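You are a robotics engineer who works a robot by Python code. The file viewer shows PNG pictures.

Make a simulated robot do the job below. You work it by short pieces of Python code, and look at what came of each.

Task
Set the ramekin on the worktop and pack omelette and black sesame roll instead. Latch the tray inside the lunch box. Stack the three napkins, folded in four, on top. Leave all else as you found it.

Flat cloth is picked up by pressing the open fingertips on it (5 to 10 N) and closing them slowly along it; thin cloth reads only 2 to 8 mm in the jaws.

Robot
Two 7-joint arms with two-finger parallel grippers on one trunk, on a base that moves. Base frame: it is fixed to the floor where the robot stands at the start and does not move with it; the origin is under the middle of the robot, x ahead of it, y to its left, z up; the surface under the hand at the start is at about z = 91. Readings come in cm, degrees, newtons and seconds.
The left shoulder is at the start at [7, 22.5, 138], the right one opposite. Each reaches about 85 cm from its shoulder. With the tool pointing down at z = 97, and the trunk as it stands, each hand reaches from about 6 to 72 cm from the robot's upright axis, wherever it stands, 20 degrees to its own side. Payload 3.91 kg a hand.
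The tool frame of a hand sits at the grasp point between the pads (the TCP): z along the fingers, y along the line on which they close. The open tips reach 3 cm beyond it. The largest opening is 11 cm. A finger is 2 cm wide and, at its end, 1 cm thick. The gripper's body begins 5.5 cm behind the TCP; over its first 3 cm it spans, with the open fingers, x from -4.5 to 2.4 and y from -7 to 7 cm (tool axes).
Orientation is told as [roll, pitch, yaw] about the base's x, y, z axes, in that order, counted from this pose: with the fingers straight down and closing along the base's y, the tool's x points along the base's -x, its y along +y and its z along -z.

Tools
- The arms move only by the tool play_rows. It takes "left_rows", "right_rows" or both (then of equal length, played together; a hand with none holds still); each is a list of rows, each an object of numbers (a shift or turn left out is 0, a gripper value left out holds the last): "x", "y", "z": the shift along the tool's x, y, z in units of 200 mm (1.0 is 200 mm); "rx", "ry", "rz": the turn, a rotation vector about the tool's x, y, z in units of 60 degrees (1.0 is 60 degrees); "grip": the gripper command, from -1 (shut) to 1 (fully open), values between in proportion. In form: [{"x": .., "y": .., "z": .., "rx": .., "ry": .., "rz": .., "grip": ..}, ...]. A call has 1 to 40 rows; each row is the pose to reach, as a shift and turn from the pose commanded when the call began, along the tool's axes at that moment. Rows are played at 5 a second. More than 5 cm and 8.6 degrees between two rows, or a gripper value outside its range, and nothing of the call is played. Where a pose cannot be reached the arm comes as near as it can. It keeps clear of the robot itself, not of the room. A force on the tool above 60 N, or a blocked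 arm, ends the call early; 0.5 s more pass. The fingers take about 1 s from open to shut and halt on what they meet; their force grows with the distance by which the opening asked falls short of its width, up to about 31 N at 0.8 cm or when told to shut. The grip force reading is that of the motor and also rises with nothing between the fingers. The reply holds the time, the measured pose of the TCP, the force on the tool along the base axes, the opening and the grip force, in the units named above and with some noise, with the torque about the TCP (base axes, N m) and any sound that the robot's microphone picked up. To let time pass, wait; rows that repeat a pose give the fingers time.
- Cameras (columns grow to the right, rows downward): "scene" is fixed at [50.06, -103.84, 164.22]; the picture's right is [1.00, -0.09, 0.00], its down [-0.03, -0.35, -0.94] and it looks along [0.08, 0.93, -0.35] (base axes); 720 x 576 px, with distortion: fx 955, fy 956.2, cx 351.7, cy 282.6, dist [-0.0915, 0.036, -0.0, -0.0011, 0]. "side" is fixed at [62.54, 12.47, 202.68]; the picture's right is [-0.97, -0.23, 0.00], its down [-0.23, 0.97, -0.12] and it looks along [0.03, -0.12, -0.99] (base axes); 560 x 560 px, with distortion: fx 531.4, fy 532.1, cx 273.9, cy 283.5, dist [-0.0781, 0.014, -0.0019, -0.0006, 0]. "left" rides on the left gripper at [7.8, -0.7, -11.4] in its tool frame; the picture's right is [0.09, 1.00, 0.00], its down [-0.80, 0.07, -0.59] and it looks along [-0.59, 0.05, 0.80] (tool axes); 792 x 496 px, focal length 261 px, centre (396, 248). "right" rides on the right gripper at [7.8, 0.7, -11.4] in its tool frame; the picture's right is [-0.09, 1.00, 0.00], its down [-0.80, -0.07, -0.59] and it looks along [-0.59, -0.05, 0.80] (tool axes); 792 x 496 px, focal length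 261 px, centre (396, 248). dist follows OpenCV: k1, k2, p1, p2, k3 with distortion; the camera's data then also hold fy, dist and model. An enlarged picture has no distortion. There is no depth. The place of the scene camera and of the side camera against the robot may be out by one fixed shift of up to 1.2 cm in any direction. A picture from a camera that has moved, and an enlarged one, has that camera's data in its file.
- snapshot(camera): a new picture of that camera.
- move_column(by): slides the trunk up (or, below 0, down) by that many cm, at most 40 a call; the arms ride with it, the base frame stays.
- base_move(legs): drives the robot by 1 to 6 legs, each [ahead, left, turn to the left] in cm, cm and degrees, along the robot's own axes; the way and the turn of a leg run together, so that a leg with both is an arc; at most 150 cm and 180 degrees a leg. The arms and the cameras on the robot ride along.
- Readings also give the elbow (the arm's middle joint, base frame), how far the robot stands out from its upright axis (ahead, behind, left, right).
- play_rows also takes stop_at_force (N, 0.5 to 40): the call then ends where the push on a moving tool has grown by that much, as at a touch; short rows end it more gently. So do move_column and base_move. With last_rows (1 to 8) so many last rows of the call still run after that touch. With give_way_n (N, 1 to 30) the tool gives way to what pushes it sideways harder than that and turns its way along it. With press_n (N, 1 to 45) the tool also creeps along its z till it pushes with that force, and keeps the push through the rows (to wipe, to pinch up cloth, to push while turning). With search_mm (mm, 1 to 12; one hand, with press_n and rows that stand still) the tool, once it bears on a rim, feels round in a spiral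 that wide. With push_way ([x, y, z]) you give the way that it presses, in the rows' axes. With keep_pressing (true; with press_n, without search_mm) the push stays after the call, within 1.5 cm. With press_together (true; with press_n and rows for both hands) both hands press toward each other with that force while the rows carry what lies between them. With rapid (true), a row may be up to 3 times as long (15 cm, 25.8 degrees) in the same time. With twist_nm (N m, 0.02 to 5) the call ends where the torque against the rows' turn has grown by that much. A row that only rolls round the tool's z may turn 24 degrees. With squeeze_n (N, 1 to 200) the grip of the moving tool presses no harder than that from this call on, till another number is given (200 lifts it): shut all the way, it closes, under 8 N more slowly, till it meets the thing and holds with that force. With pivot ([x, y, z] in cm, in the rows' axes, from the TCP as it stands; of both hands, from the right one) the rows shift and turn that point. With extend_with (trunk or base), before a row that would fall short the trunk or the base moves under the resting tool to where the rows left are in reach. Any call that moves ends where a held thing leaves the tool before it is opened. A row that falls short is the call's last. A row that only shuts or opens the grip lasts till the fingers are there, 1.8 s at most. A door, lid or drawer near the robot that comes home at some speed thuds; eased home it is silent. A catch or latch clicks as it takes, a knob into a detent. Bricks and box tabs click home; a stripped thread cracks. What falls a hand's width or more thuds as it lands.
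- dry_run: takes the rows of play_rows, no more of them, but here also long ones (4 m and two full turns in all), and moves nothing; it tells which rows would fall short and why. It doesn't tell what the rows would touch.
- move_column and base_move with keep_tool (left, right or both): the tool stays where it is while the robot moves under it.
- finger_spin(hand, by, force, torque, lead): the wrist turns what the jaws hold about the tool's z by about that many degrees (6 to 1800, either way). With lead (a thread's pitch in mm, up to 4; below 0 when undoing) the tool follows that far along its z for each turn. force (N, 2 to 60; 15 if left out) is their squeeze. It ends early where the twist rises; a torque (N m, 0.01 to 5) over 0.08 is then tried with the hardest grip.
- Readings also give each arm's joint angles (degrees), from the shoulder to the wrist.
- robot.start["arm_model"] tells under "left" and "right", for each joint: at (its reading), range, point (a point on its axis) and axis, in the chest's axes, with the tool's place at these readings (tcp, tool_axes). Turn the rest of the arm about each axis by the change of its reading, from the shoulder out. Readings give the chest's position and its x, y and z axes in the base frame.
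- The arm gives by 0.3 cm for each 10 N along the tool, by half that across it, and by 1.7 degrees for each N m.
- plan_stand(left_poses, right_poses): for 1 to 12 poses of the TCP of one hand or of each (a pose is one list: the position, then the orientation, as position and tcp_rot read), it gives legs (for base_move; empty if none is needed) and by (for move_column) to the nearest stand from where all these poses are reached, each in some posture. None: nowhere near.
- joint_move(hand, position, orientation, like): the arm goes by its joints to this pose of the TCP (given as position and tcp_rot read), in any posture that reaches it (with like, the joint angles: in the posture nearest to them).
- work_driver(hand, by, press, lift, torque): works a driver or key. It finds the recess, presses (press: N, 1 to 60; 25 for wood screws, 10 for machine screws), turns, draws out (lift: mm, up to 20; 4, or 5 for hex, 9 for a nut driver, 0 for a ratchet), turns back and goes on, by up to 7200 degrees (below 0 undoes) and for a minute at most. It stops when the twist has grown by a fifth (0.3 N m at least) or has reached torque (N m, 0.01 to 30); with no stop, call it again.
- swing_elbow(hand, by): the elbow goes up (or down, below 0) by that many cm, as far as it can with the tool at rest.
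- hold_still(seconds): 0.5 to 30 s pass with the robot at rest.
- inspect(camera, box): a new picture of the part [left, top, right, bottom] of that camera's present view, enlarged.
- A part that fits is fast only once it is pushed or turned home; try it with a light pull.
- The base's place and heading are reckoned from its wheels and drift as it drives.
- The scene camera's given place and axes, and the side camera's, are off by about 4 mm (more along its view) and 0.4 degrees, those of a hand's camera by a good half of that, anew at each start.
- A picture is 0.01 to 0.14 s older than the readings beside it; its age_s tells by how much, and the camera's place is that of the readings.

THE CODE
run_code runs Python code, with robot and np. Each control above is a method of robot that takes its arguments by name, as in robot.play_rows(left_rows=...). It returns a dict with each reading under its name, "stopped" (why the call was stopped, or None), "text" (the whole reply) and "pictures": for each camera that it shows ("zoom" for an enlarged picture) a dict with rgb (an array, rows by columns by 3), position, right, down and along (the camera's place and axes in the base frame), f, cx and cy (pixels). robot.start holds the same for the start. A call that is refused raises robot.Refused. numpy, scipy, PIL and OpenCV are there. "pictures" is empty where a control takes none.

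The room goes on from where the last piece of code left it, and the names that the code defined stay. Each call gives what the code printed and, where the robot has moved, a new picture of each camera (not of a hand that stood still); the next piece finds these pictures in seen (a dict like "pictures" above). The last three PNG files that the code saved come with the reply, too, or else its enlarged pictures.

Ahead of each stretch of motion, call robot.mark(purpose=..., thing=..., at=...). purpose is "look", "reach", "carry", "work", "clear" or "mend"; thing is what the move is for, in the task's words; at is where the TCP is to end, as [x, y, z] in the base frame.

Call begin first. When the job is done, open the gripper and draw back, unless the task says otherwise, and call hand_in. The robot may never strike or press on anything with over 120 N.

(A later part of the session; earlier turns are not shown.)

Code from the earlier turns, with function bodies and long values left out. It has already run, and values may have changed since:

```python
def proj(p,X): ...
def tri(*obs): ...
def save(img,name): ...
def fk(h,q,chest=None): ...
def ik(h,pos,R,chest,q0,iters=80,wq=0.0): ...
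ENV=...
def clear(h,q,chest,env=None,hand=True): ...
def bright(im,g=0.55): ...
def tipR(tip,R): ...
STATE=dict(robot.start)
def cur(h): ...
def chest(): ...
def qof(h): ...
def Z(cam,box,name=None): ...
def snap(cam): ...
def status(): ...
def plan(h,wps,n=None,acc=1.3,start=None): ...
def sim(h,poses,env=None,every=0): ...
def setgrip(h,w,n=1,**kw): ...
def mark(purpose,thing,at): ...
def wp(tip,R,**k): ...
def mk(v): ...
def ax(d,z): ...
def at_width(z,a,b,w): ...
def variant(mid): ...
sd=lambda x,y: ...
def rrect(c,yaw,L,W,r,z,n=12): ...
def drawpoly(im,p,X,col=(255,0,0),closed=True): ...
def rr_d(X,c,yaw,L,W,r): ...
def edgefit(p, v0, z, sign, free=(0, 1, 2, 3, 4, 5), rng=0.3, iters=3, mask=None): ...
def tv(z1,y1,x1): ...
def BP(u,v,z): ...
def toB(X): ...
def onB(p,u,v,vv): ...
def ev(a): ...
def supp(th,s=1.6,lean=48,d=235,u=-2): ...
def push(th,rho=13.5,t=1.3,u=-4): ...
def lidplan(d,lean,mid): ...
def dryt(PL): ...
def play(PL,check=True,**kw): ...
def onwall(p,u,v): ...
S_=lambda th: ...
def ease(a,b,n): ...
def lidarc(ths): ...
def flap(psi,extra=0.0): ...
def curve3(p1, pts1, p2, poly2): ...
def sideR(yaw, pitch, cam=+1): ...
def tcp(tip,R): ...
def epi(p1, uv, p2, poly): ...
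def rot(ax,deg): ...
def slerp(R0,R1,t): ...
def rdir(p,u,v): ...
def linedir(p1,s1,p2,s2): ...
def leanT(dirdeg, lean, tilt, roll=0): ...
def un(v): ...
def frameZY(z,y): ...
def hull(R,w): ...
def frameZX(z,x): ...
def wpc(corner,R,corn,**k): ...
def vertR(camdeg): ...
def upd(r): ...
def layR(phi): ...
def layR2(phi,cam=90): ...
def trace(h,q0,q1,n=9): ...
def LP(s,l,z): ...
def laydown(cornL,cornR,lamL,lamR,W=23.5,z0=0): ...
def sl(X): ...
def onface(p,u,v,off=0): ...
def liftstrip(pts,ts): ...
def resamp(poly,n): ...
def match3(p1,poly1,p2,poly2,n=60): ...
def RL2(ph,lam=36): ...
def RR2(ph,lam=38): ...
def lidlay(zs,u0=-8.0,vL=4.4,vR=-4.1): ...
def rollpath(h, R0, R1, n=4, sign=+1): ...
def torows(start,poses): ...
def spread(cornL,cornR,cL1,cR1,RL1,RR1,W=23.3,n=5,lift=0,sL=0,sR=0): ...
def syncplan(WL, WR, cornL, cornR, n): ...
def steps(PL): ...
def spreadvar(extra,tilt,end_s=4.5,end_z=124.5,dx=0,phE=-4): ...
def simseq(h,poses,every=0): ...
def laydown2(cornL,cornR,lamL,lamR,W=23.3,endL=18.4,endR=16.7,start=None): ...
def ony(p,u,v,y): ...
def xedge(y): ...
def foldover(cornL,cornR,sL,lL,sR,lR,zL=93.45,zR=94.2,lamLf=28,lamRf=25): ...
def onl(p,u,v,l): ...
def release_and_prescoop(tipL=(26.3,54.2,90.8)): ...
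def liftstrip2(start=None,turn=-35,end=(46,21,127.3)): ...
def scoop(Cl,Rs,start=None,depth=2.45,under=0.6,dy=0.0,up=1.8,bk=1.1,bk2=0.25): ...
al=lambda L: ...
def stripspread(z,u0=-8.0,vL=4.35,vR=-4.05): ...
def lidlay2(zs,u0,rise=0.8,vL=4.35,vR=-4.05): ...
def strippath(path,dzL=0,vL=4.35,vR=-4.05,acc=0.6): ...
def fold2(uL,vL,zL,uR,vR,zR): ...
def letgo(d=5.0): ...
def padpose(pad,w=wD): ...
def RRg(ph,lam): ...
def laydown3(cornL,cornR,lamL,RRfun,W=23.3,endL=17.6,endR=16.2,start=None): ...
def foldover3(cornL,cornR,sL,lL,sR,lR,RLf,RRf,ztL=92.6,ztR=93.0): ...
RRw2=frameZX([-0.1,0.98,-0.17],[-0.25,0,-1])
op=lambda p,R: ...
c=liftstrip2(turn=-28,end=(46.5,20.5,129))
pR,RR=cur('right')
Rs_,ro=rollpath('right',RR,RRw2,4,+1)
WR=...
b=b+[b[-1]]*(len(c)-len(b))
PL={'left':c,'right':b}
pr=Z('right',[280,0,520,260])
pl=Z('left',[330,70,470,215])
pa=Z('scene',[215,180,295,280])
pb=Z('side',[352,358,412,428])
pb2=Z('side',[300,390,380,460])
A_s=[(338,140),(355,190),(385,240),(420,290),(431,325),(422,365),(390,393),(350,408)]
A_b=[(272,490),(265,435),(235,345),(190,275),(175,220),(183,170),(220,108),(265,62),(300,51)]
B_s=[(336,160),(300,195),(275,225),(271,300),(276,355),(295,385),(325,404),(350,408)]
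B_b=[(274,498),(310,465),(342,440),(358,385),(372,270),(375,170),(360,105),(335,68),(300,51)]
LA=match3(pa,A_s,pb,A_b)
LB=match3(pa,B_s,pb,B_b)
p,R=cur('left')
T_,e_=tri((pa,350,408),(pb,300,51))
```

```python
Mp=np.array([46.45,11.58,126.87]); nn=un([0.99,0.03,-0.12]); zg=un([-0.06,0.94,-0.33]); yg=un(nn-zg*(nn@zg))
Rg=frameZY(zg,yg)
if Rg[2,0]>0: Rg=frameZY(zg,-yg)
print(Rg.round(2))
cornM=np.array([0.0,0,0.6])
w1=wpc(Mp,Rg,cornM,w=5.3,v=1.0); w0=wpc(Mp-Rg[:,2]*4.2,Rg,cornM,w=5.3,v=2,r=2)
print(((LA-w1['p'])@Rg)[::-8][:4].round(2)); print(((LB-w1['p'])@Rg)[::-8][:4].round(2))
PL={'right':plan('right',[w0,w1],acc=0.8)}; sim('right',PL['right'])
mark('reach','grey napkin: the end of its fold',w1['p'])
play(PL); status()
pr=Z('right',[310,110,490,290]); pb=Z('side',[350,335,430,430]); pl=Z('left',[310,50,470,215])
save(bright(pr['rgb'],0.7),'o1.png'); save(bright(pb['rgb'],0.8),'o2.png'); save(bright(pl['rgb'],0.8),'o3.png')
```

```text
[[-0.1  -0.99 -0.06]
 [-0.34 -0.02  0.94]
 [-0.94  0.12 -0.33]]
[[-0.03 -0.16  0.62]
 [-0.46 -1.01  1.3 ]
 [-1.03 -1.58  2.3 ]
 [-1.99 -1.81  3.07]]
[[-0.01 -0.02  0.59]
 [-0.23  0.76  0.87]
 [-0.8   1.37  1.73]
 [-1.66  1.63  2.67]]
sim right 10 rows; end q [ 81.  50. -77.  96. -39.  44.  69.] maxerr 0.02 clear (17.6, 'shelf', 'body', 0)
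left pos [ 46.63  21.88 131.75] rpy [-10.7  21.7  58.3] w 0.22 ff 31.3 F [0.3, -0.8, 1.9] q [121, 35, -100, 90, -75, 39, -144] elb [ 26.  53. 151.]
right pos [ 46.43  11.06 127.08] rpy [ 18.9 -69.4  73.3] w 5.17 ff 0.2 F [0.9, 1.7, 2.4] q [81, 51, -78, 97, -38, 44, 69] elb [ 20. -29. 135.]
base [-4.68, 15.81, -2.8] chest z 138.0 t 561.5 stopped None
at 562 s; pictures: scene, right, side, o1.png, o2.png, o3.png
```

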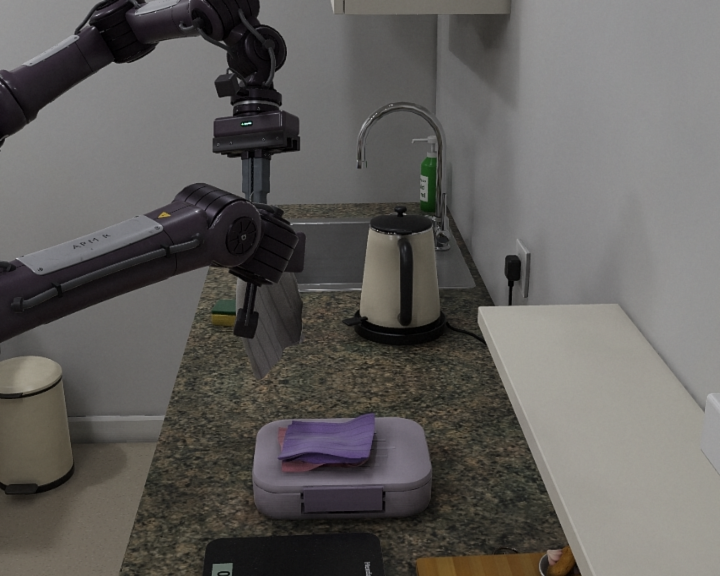

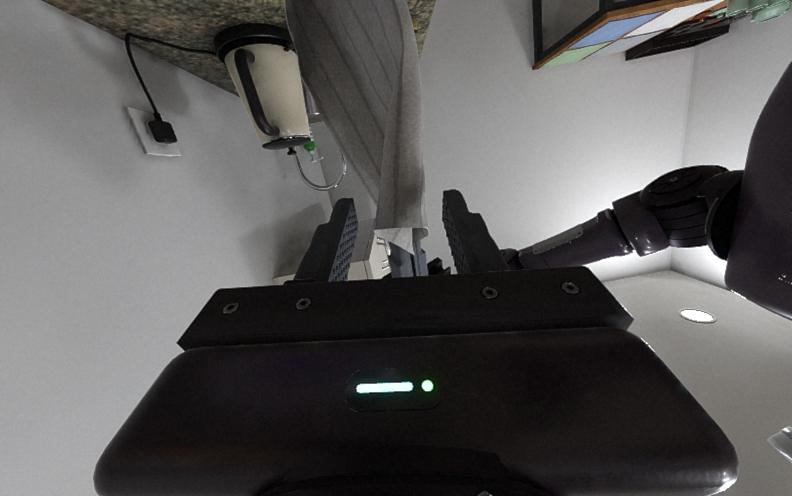

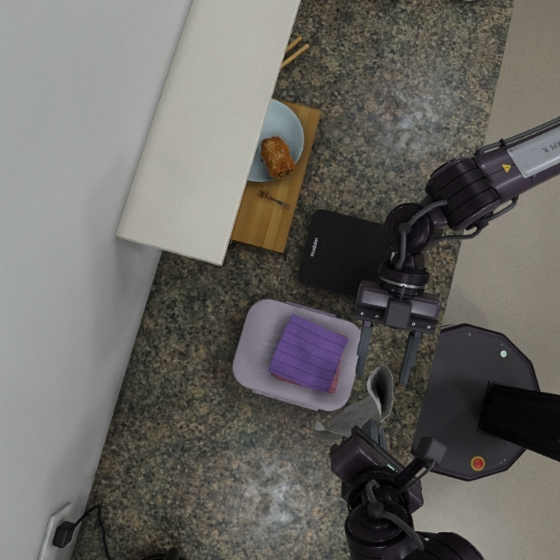

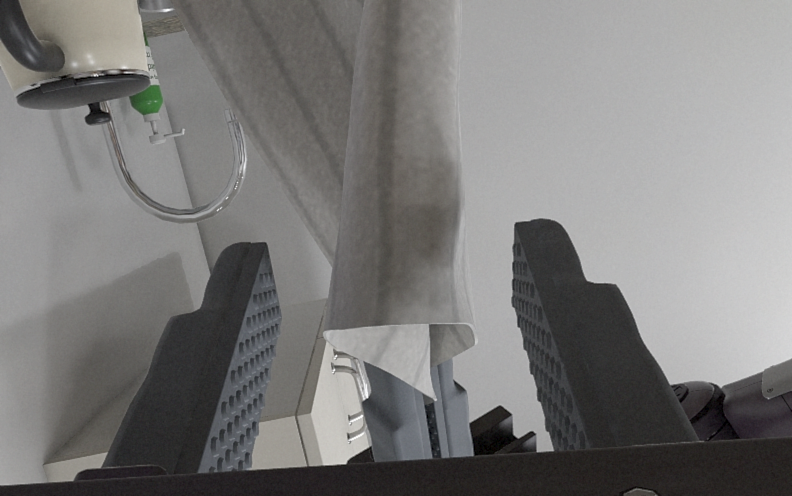

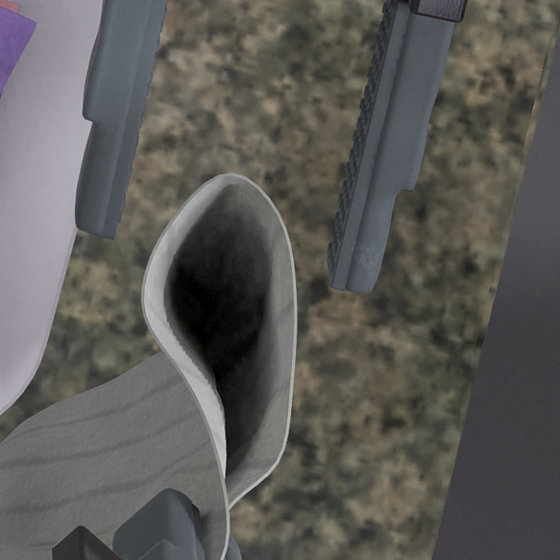

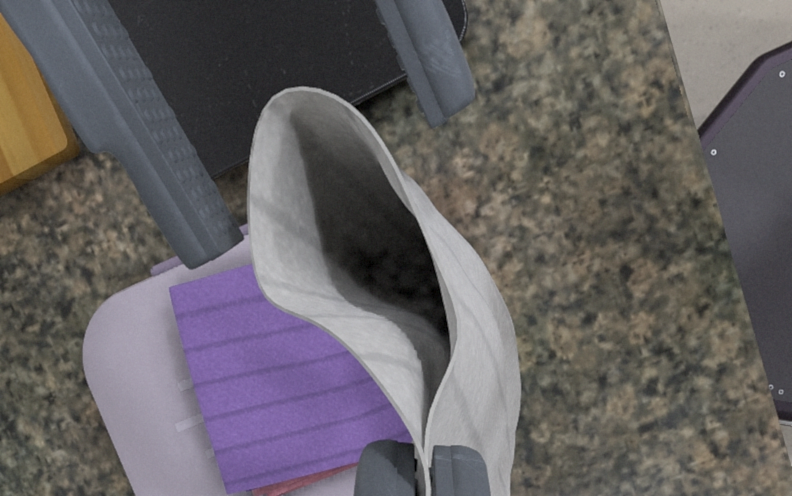

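```python
setgrip('right',0,2); print(STATE['right_width'],STATE['right_finger_force'])
assert 0.17<STATE['right_width']<0.3
PL=stripspread(125.3,u0=-9.0,vL=4.2,vR=-4.0); steps(PL); sim('left',PL['left']); sim('right',PL['right'])
print([round(float(np.linalg.norm(a[0]+a[1]@[0,0,0.5]-b[0]-b[1]@[0,0,0.2])),1) for a,b in zip(PL['left'],PL['right'])])
mark('carry','grey napkin, to the top of the stack',PL['left'][-1][0])
play(PL); status()
pa=Z('scene',[230,340,400,490]); pl=Z('left',[290,0,510,220]); pr=Z('right',[290,0,510,220])
save(bright(pa['rgb'],0.7),'o1.png'); save(bright(pl['rgb'],0.8),'o2.png'); save(bright(pr['rgb'],0.8),'o3.png')
```

```text
0.22 31.1
rolls -21 -11 L0 7.5
left max step 0.53 2.58
right max step 0.39 3.64
sim left 13 rows; end q [ 107.   44.  -93.   99.  -60.   25. -117.] maxerr 0.02 clear (29.8, 'shelf', 'body', 11)
sim right 13 rows; end q [103.  47. -87. 101. -61.  23.  62.] maxerr 0.01 clear (19.2, 'shelf', 'body', 0)
[11.3, 11.2, 11.0, 10.8, 10.7, 10.6, 10.6, 10.7, 10.8, 11.0, 11.2, 11.4, 11.4]
left pos [ 48.37  19.53 127.74] rpy [-12.5  35.4  79.6] w 0.22 ff 31.3 F [-0.5, 3.2, 3.4] q [108, 44, -94, 100, -58, 25, -116] elb [ 25.  57. 145.]
right pos [ 47.76   7.76 127.71] rpy [-12.7 -37.2  94.4] w 0.22 ff 31.8 F [1.7, 0.1, -0.7] q [103, 47, -88, 101, -61, 23, 63] elb [ 22. -28. 143.]
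base [-4.68, 15.81, -2.8] chest z 137.89 t 566.1 stopped None
at 566 s; pictures: scene, right, left, side, o1.png, o2.png, o3.png
```

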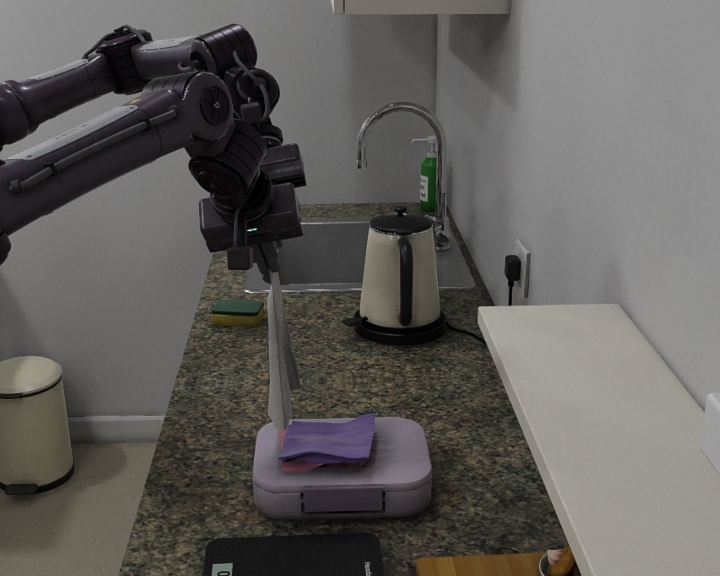

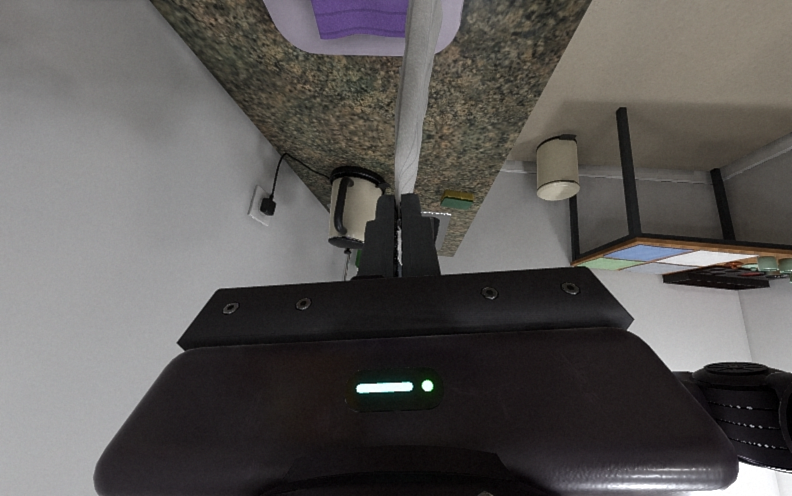

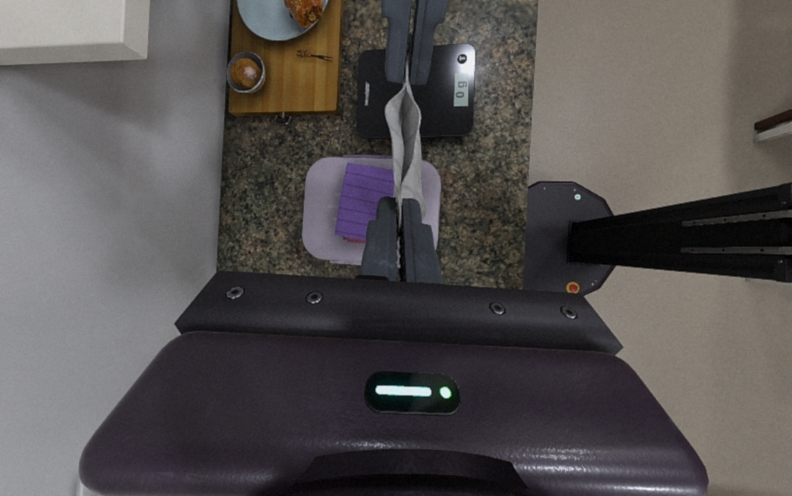

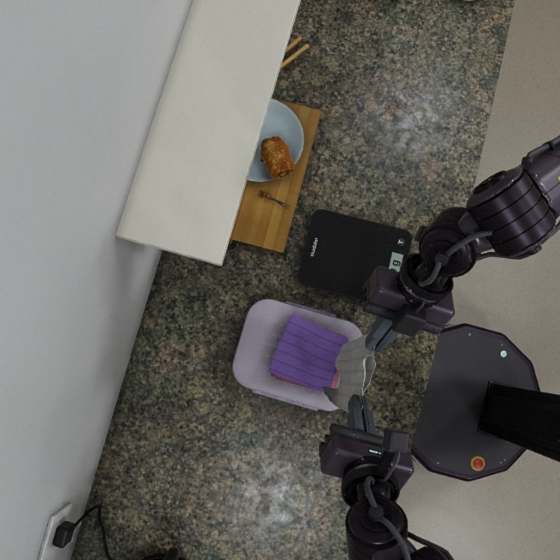

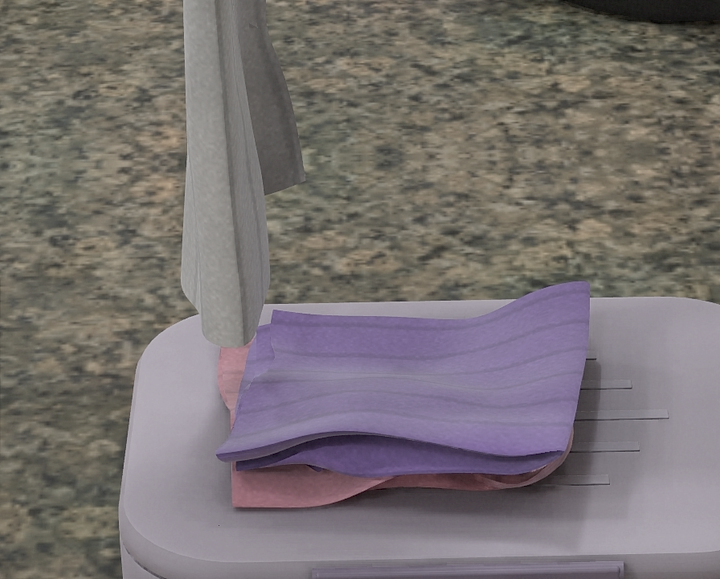

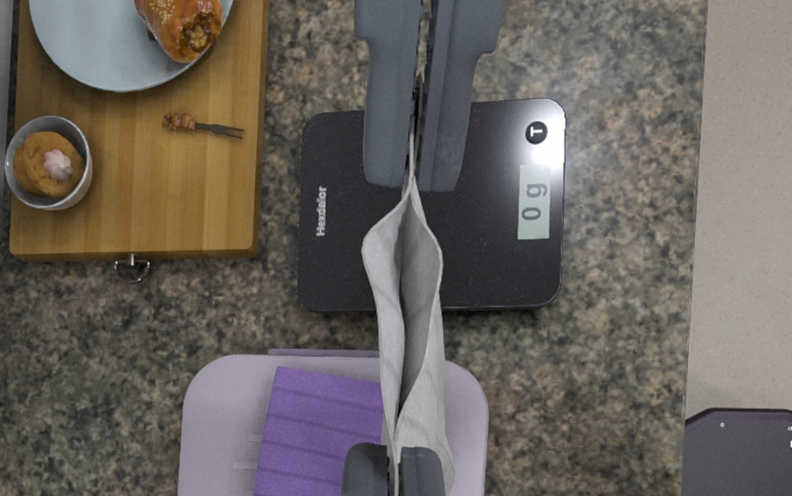

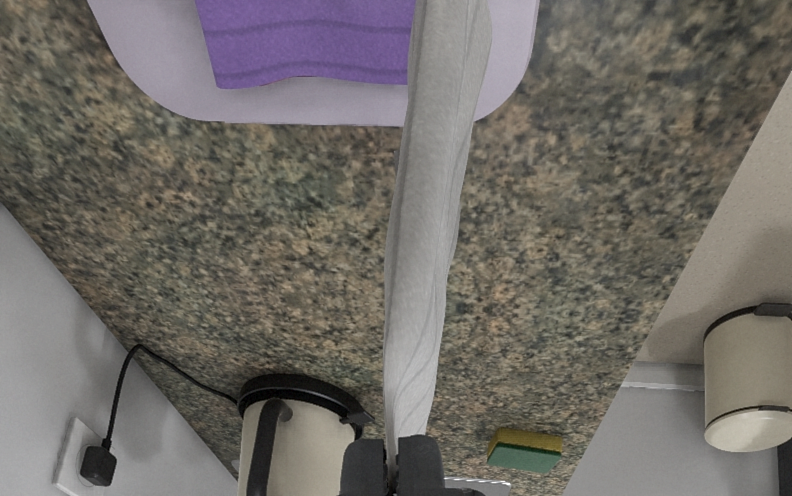

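```python
status()
```

```text
left pos [ 48.37  19.53 127.74] rpy [-12.5  35.4  79.6] w 0.22 ff 31.3 F [-0.5, 3.2, 3.4] q [108, 44, -94, 100, -58, 25, -116] elb [ 25.  57. 145.]
right pos [ 47.76   7.76 127.71] rpy [-12.7 -37.2  94.4] w 0.22 ff 31.8 F [1.7, 0.1, -0.7] q [103, 47, -88, 101, -61, 23, 63] elb [ 22. -28. 143.]
base [-4.68, 15.81, -2.8] chest z 137.89 t 566.1 stopped None
at 566 s; pictures: none, as the robot has not moved
```

```python
pa=Z('scene',[215,230,415,490]); save(pa['rgb'],'o1.png')
pb=Z('side',[235,290,385,440]); save(pb['rgb'],'o2.png')
pc=Z('scene',[262,390,392,490]); save(pc['rgb'],'o3.png')
```

```text
at 566 s; pictures: o1.png, o2.png, o3.png
```

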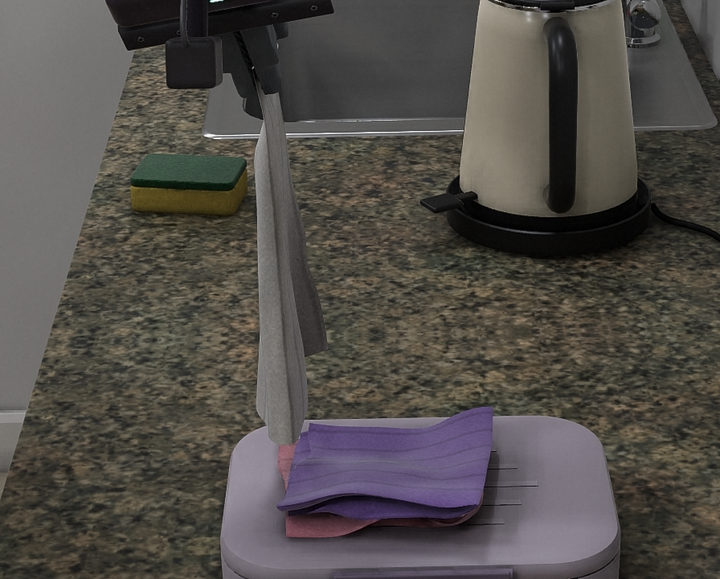

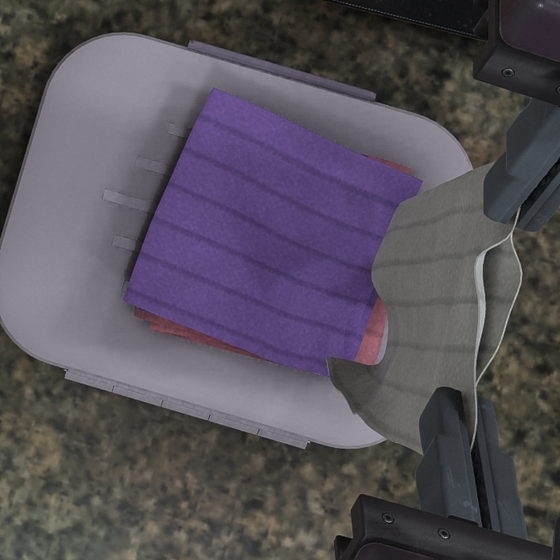

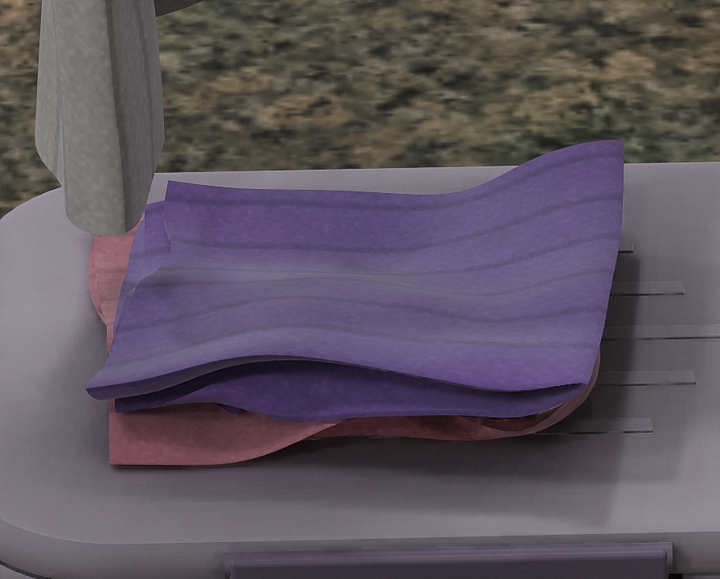

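```python
X=tri([pa,pb],[(327,347),(329,358)]) if False else None
```

```text
at 566 s; pictures: none, as the robot has not moved
```

```python
X,e=tri((pa,327,347),(pb,329,358)); print(toB(X),e)
print(onB(pa,285,443,-5.5), onB(pa,285,443,-4))
for nm,(a,b) in {'purple far-left':((493,408),(123,299)),'purple far-right':((481,503),(213,88)),'near right':((278,505),(421,180)),}.items():
    X,e=tri((pa,*a),(pb,*b)); print(nm,toB(X),e)
save(bright(Z('left',[200,100,600,400])['rgb']),'o1.png') if False else None
l=snap('left'); r=snap('right')
save(bright(l['rgb']),'o1.png'); save(bright(r['rgb']),'o2.png')
```

```text
[ -5.66   4.42 104.34] [0.04 0.04]
[ -7.91  -5.5  103.03] [ -8.    -4.   102.19]
purple far-left [ 4.97  4.76 99.57] [0.01 0.01]
purple far-right [ 3.59 -7.2  99.71] [0.08 0.08]
near right [-8.46 -5.66 98.92] [0.01 0.01]
at 566 s; pictures: o1.png, o2.png
```

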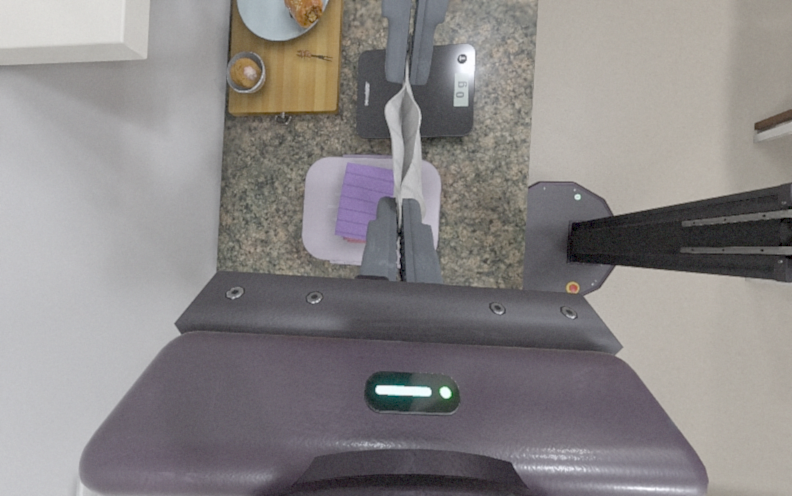

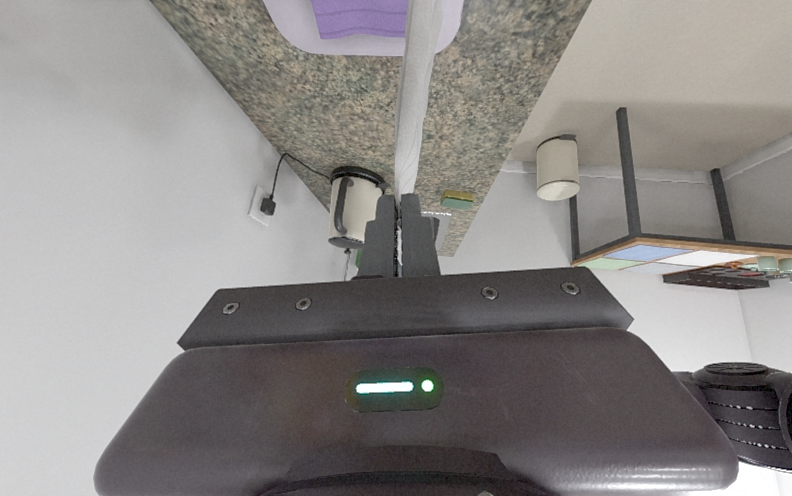

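```python
mark('carry','grey napkin',BP(1.5,0,119))
PL=strippath([(-8.2,122.6,10,1,1.0,0.8),(-3.7,120.8,14,1,1.3,2),(1.6,117.3,20,0.8,1.3,0)],dzL=-0.8,vL=4.2,vR=-4.0)
steps(PL); play(PL); status()
pa=Z('scene',[240,300,420,490]); save(pa['rgb'],'o1.png')
pb=Z('side',[235,290,385,440]); save(pb['rgb'],'o2.png')
```

```text
left max step 1.28 1.26
right max step 1.22 1.18
left pos [ 58.57  18.94 118.88] rpy [-23.9  33.6  73.1] w 0.22 ff 31.6 F [-0.2, 3.1, 1.7] q [98, 35, -100, 81, -45, 19, -132] elb [ 29.  53. 141.]
right pos [ 57.95   7.24 119.51] rpy [-25.  -35.5 102.2] w 0.22 ff 31.0 F [1.1, 1.6, 0.7] q [95, 39, -94, 82, -48, 17, 45] elb [ 25. -25. 140.]
base [-4.68, 15.81, -2.8] chest z 137.98 t 569.9 stopped None
at 570 s; pictures: scene, right, left, side, o1.png, o2.png
```

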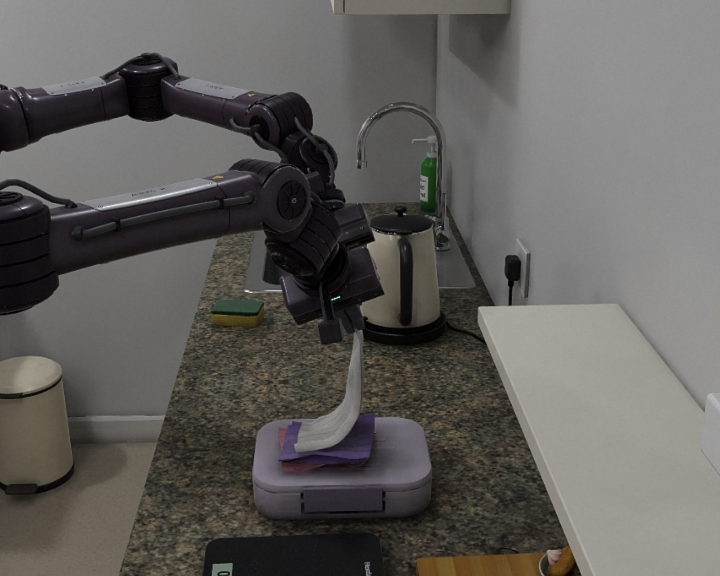

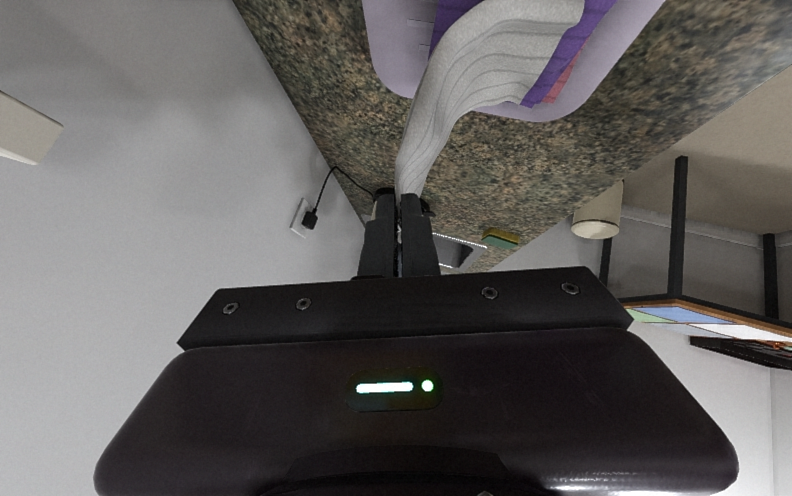

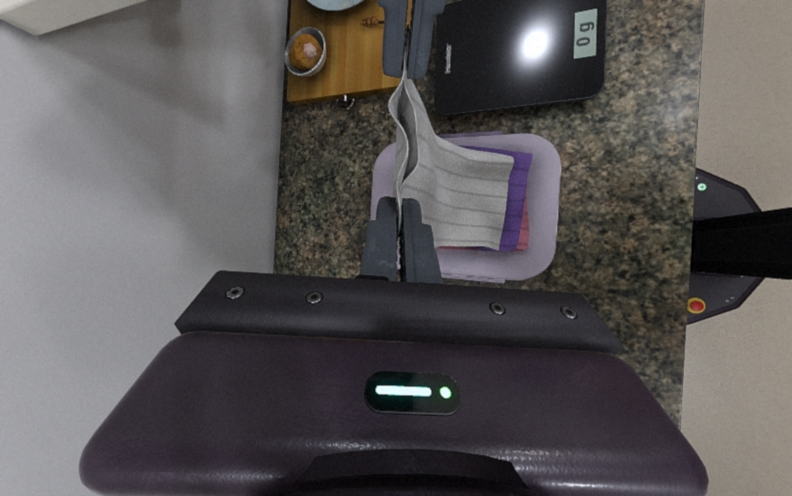

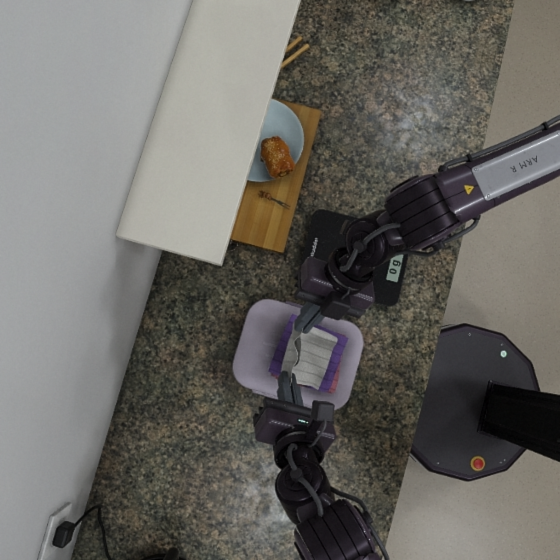

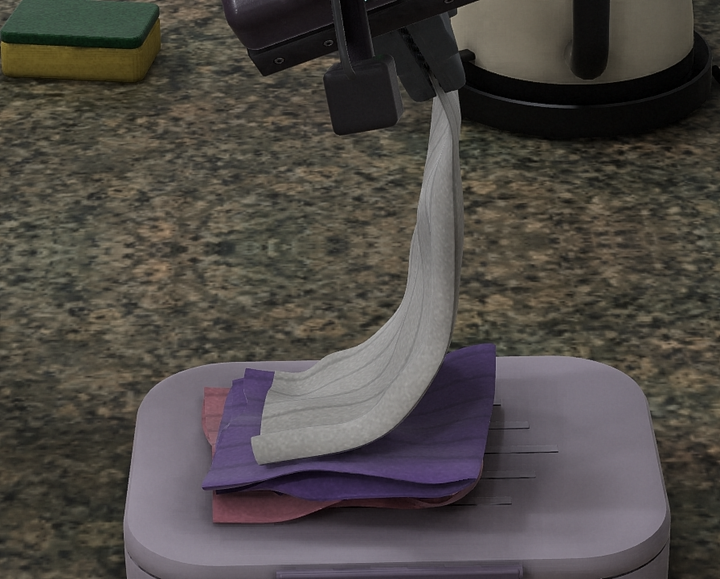

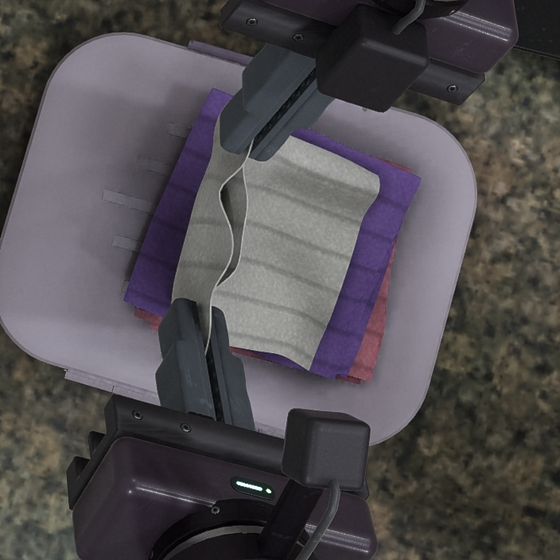

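```python
p1=Z('left',[410,140,560,270]); save(bright(p1['rgb']),'o1.png')
p2=Z('side',[280,340,350,410]); save(bright(p2['rgb']),'o2.png')
p3=Z('right',[420,0,620,130]); save(bright(p3['rgb']),'o3.png')
for nm,(a,b) in {'L':((276,372),(310,370)),'R':((256,460),(380,178))}.items():
    X,e=tri((pa,*a),(pb,*b)); print(nm,toB(X),e)
```

```text
L [-5.55  5.61 97.91] [0.07 0.07]
R [-6.19 -5.13 99.47] [0.1 0.1]
at 570 s; pictures: o1.png, o2.png, o3.png
```

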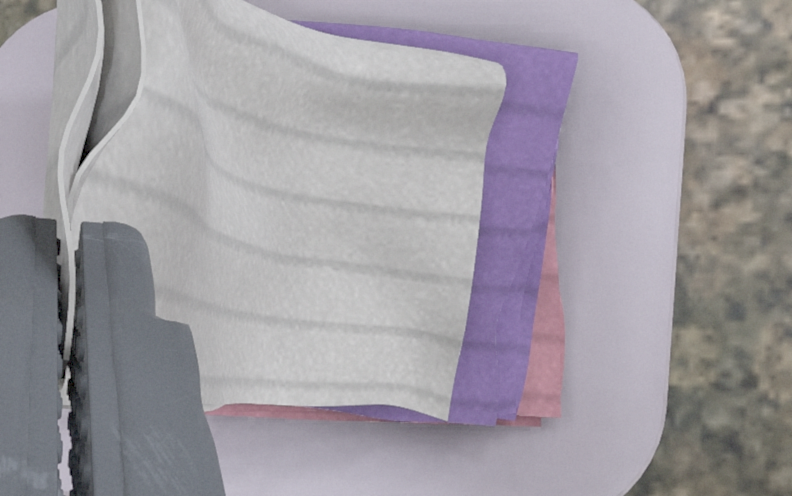

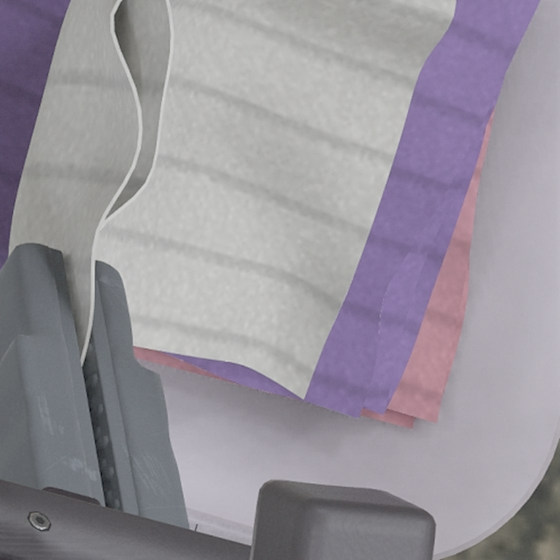

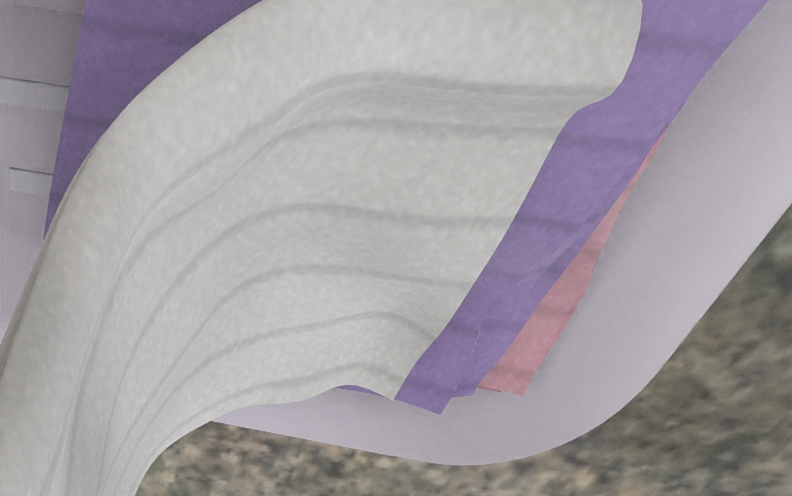

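```python
p1=Z('left',[455,215,525,265]); save(bright(p1['rgb']),'o1.png')
p2=Z('scene',[290,405,350,445]); save(bright(p2['rgb']),'o2.png')
p3=Z('right',[480,65,560,120]); save(bright(p3['rgb']),'o3.png')
print(toB(p1['position']),toB(p3['position']))
```

```text
[ -3.09   6.35 132.09] [ -1.08 -19.   123.19]
at 570 s; pictures: o1.png, o2.png, o3.png
```

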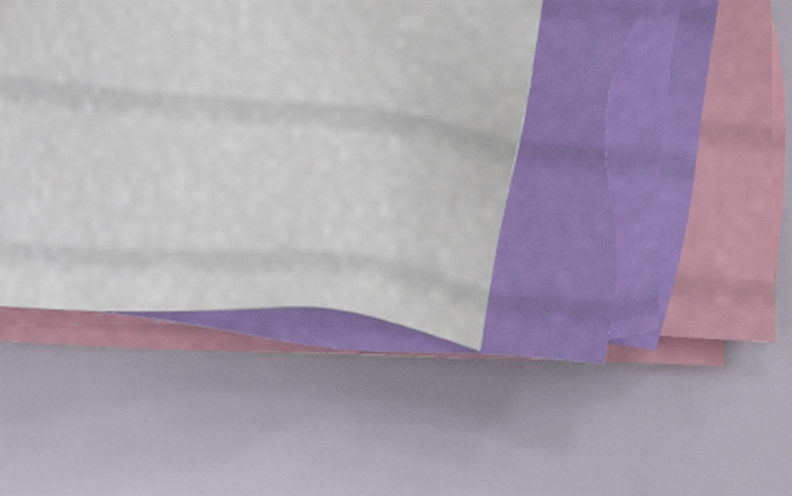

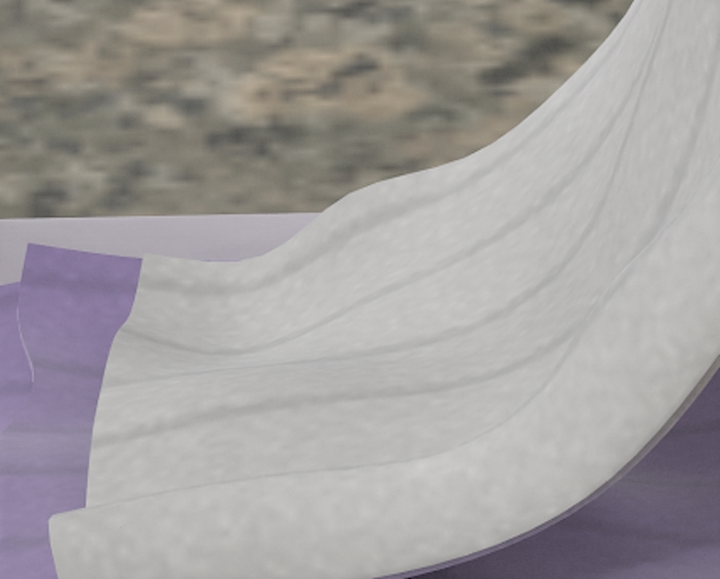

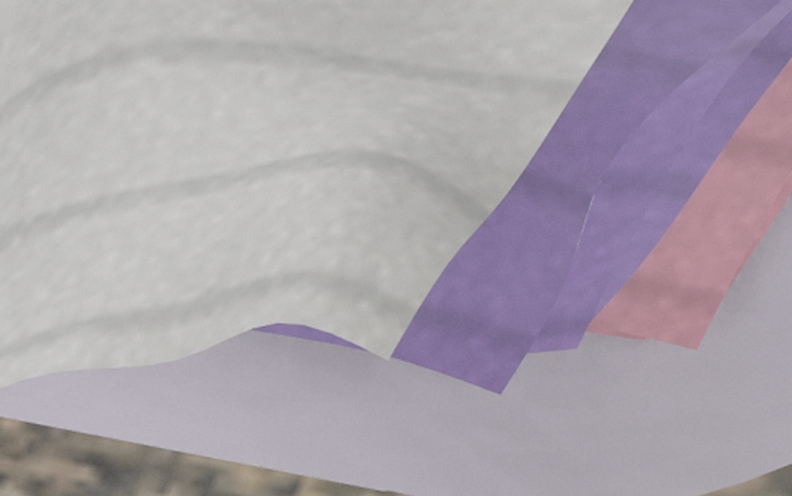

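```python
try: print(ENV)
except Exception as e: print(e)
def test(h,seq):
    ch=chest(); q=qof(h); off=cur(h)[0]-fk(h,q,ch)[0]; st=cur(h)
    for (u,v,z,R) in seq:
        p=tipR(BP(u,v,z),R)[0]
        for t in np.linspace(0,1,9)[1:]:
            q,e=ik(h,st[0]+(p-st[0])*t-off,slerp(st[1],R,t),ch,q,30)
        st=(p,R); print(h,(u,v,z),q.round(),round(e,2),clear(h,q,(ch[0]+off,ch[1]),None))
test('left',[(8,4.2,117,RL2(22)),(5.5,4.2,124,RL2(10)),(0,4.2,121,RL2(-5)),(-9.5,4.2,112,RL2(-20)),(2.3,4.2,102,RL2(-15,30)),(2.3,4.2,102,RL2(-25,30)),(2.3,4.2,102,RL2(-35,30))])
test('right',[(8,-4,117.5,RR2(22)),(5.5,-4,124,RR2(10)),(0,-4,121,RR2(-5)),(-9.5,-4,112,RR2(-20)),(2.3,-4,102,RR2(-15,28)),(2.3,-4,102,RR2(-25,28)),(2.3,-4,102,RR2(-35,28))])
print({k:v for k,v in STATE.items() if 'stand' in k})
```

```text
{'shelf': (array([ 81.9 , -35.05, 120.85]), (10, 37, 1.15)), 'wall': (array([100.79,   1.12, 150.  ]), (10, 300, 150)), 'top': (array([59.98, -1.16, 45.5 ]), (31, 300, 45.5)), 'micro': (array([  67. , -102. ,  105.5]), (19, 24, 14.5)), 'ram': (array([ 37.5, -79. ,  93.5]), (4.5, 4.5, 2.8)), 'box': (array([57.5, 13. , 94. ]), (12.3, 9.3, 3)), 'food': (array([ 76, -25,  94]), (12, 16, 3)), 'upper': (array([  76. , -116. ,  149.7]), (12.5, 40, 1.2)), 'scale': (array([50.5, -9.5, 92. ]), (11, 9, 1.2))}
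left (8, 4.2, 117) [  98.   25. -103.   62.  -44.   26. -138.] 0.0 (19.5, 'shelf', 'body')
left (5.5, 4.2, 124) [ 107.   19. -105.   53.  -58.   42. -135.] 0.0 (21.3, 'wall', 'body')
left (0, 4.2, 121) [ 105.   18. -107.   54.  -66.   50. -132.] 0.01 (21.4, 'shelf', 'body')
left (-9.5, 4.2, 112) [  94.   28. -102.   71.  -67.   45. -124.] 0.0 (18.8, 'box', 'body')
left (2.3, 4.2, 102) [  81.   -7. -145.   10.  -29.   81. -110.] 0.02 (10.1, 'box', 'body')
left (2.3, 4.2, 102) [  88.    3. -147.   30.    3.   79.  -78.] 3.12 (10.0, 'box', 'body')
left (2.3, 4.2, 102) [  73.   -8. -145.   14.   -0.  105.  -76.] 23.41 (2.5, 'box', 'body')
right (8, -4, 117.5) [ 95.  28. -97.  63. -47.  24.  39.] 0.0 (5.9, 'shelf', 'body')
right (5.5, -4, 124) [104.  22. -99.  54. -62.  38.  42.] 0.0 (10.7, 'shelf', 'body')
right (0, -4, 121) [ 102.   22. -100.   55.  -70.   45.   46.] 0.01 (9.6, 'shelf', 'body')
right (-9.5, -4, 112) [ 90.  31. -95.  72. -69.  41.  55.] 0.0 (14.9, 'shelf', 'body')
right (2.3, -4, 102) [  82.   -6. -145.   11.  -36.   79.   65.] 0.01 (4.0, 'shelf', 'j6')
right (2.3, -4, 102) [  87.    2. -147.   26.    5.   81.  105.] 3.57 (4.6, 'shelf', 'j6')
right (2.3, -4, 102) [  63.  -14. -147.    2.    0.  115.  105.] 14.92 (-1.7, 'box', 'body')
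{'stands out': [68.0, 26.0, 46.0, 47.0]}
at 570 s; pictures: none, as the robot has not moved
```

```python
mark('mend','grey napkin',BP(5.5,0,127))
PL=strippath([(6.6,117.6,22,1,1.2,2),(7.6,121,18,1,1.2,2),(5.4,124.6,12,0.6,0.9,0)],dzL=-0.8,vL=4.0,vR=-4.2,acc=0.5)
steps(PL); sim('right',PL['right']); play(PL); status()
pa=Z('scene',[270,300,450,490]); save(pa['rgb'],'o1.png')
pb=Z('side',[235,290,385,440]); save(pb['rgb'],'o2.png')
```

```text
left max step 1.15 1.34
right max step 1.12 1.36
sim right 13 rows; end q [104.  25. -98.  57. -61.  36.  43.] maxerr 0.02 clear (7.4, 'shelf', 'body', 4)
left pos [ 62.62  18.59 126.52] rpy [-14.9  35.   78.3] w 0.22 ff 31.0 F [1.4, 2.0, 0.5] q [107, 21, -104, 57, -56, 38, -134] elb [ 31.  47. 146.]
right pos [ 62.09   6.79 126.93] rpy [-14.8 -37.   96. ] w 0.22 ff 30.4 F [0.8, 2.5, 0.2] q [105, 25, -99, 58, -60, 36, 44] elb [ 28. -18. 145.]
base [-4.68, 15.81, -2.8] chest z 137.98 t 573.6 stopped None
at 574 s; pictures: scene, right, left, side, o1.png, o2.png
```

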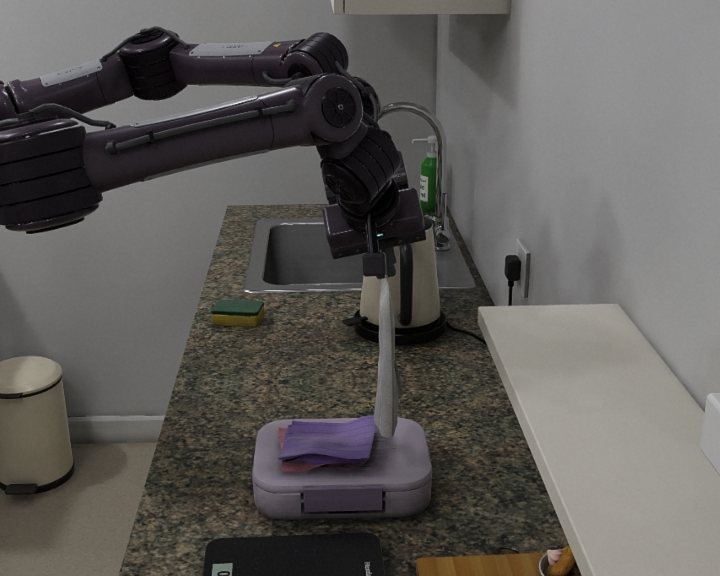

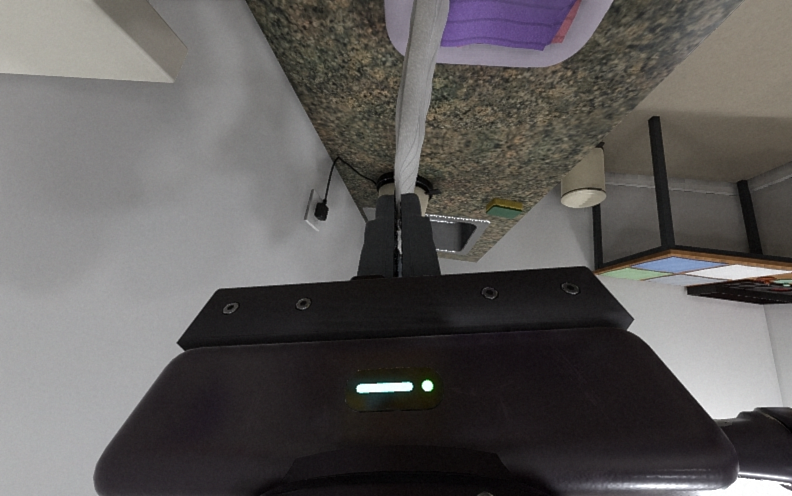

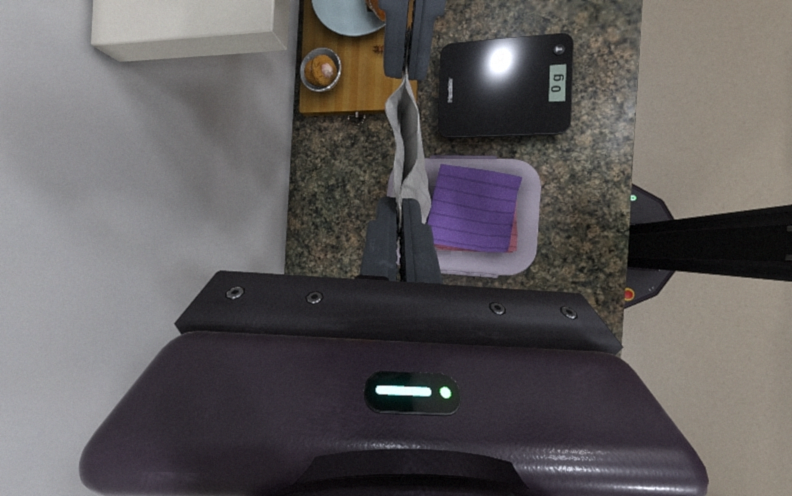

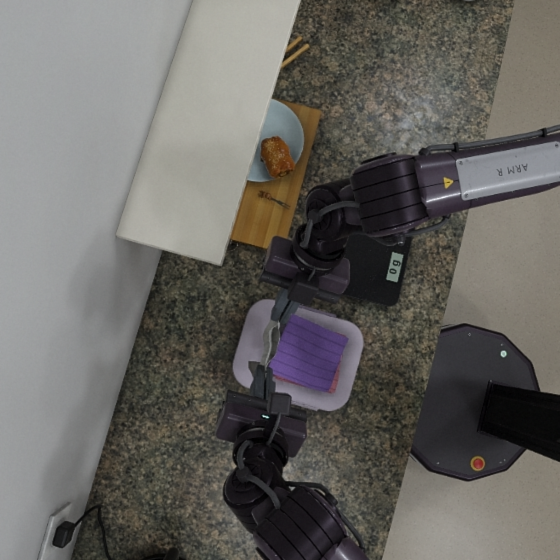

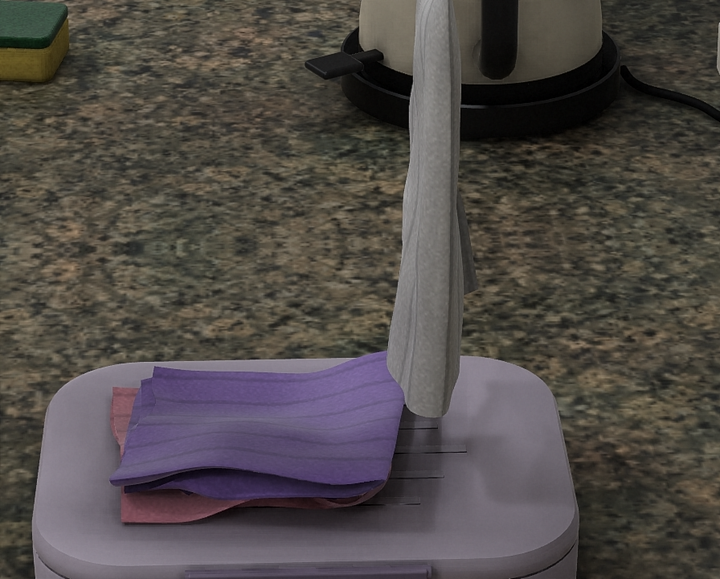

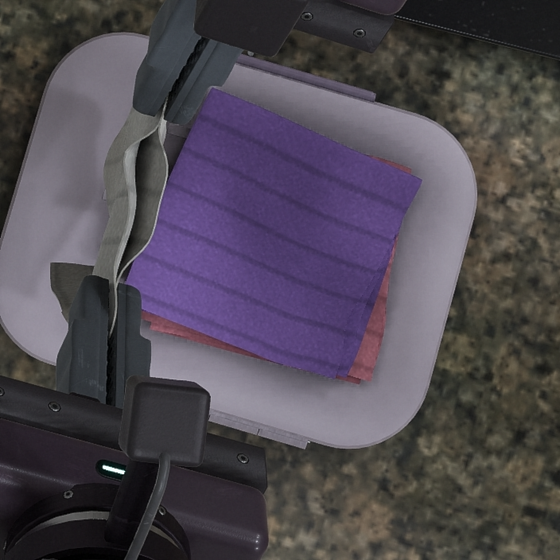

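```python
X,e=tri((pa,477,291),(pb,50,262)); print('flap',toB(X),e)
print('fold end',onB(pa,440,416,-5))
p1=Z('scene',[350,370,430,450]); save(bright(p1['rgb']),'o1.png')
p2=Z('left',[385,160,475,250]); save(bright(p2['rgb']),'o2.png')
p3=Z('right',[370,0,490,90]); save(bright(p3['rgb']),'o3.png')
```

```text
flap [  8.68   3.89 102.85] [0.37 0.37]
fold end [  6.05  -5.   101.34]
at 574 s; pictures: o1.png, o2.png, o3.png
```

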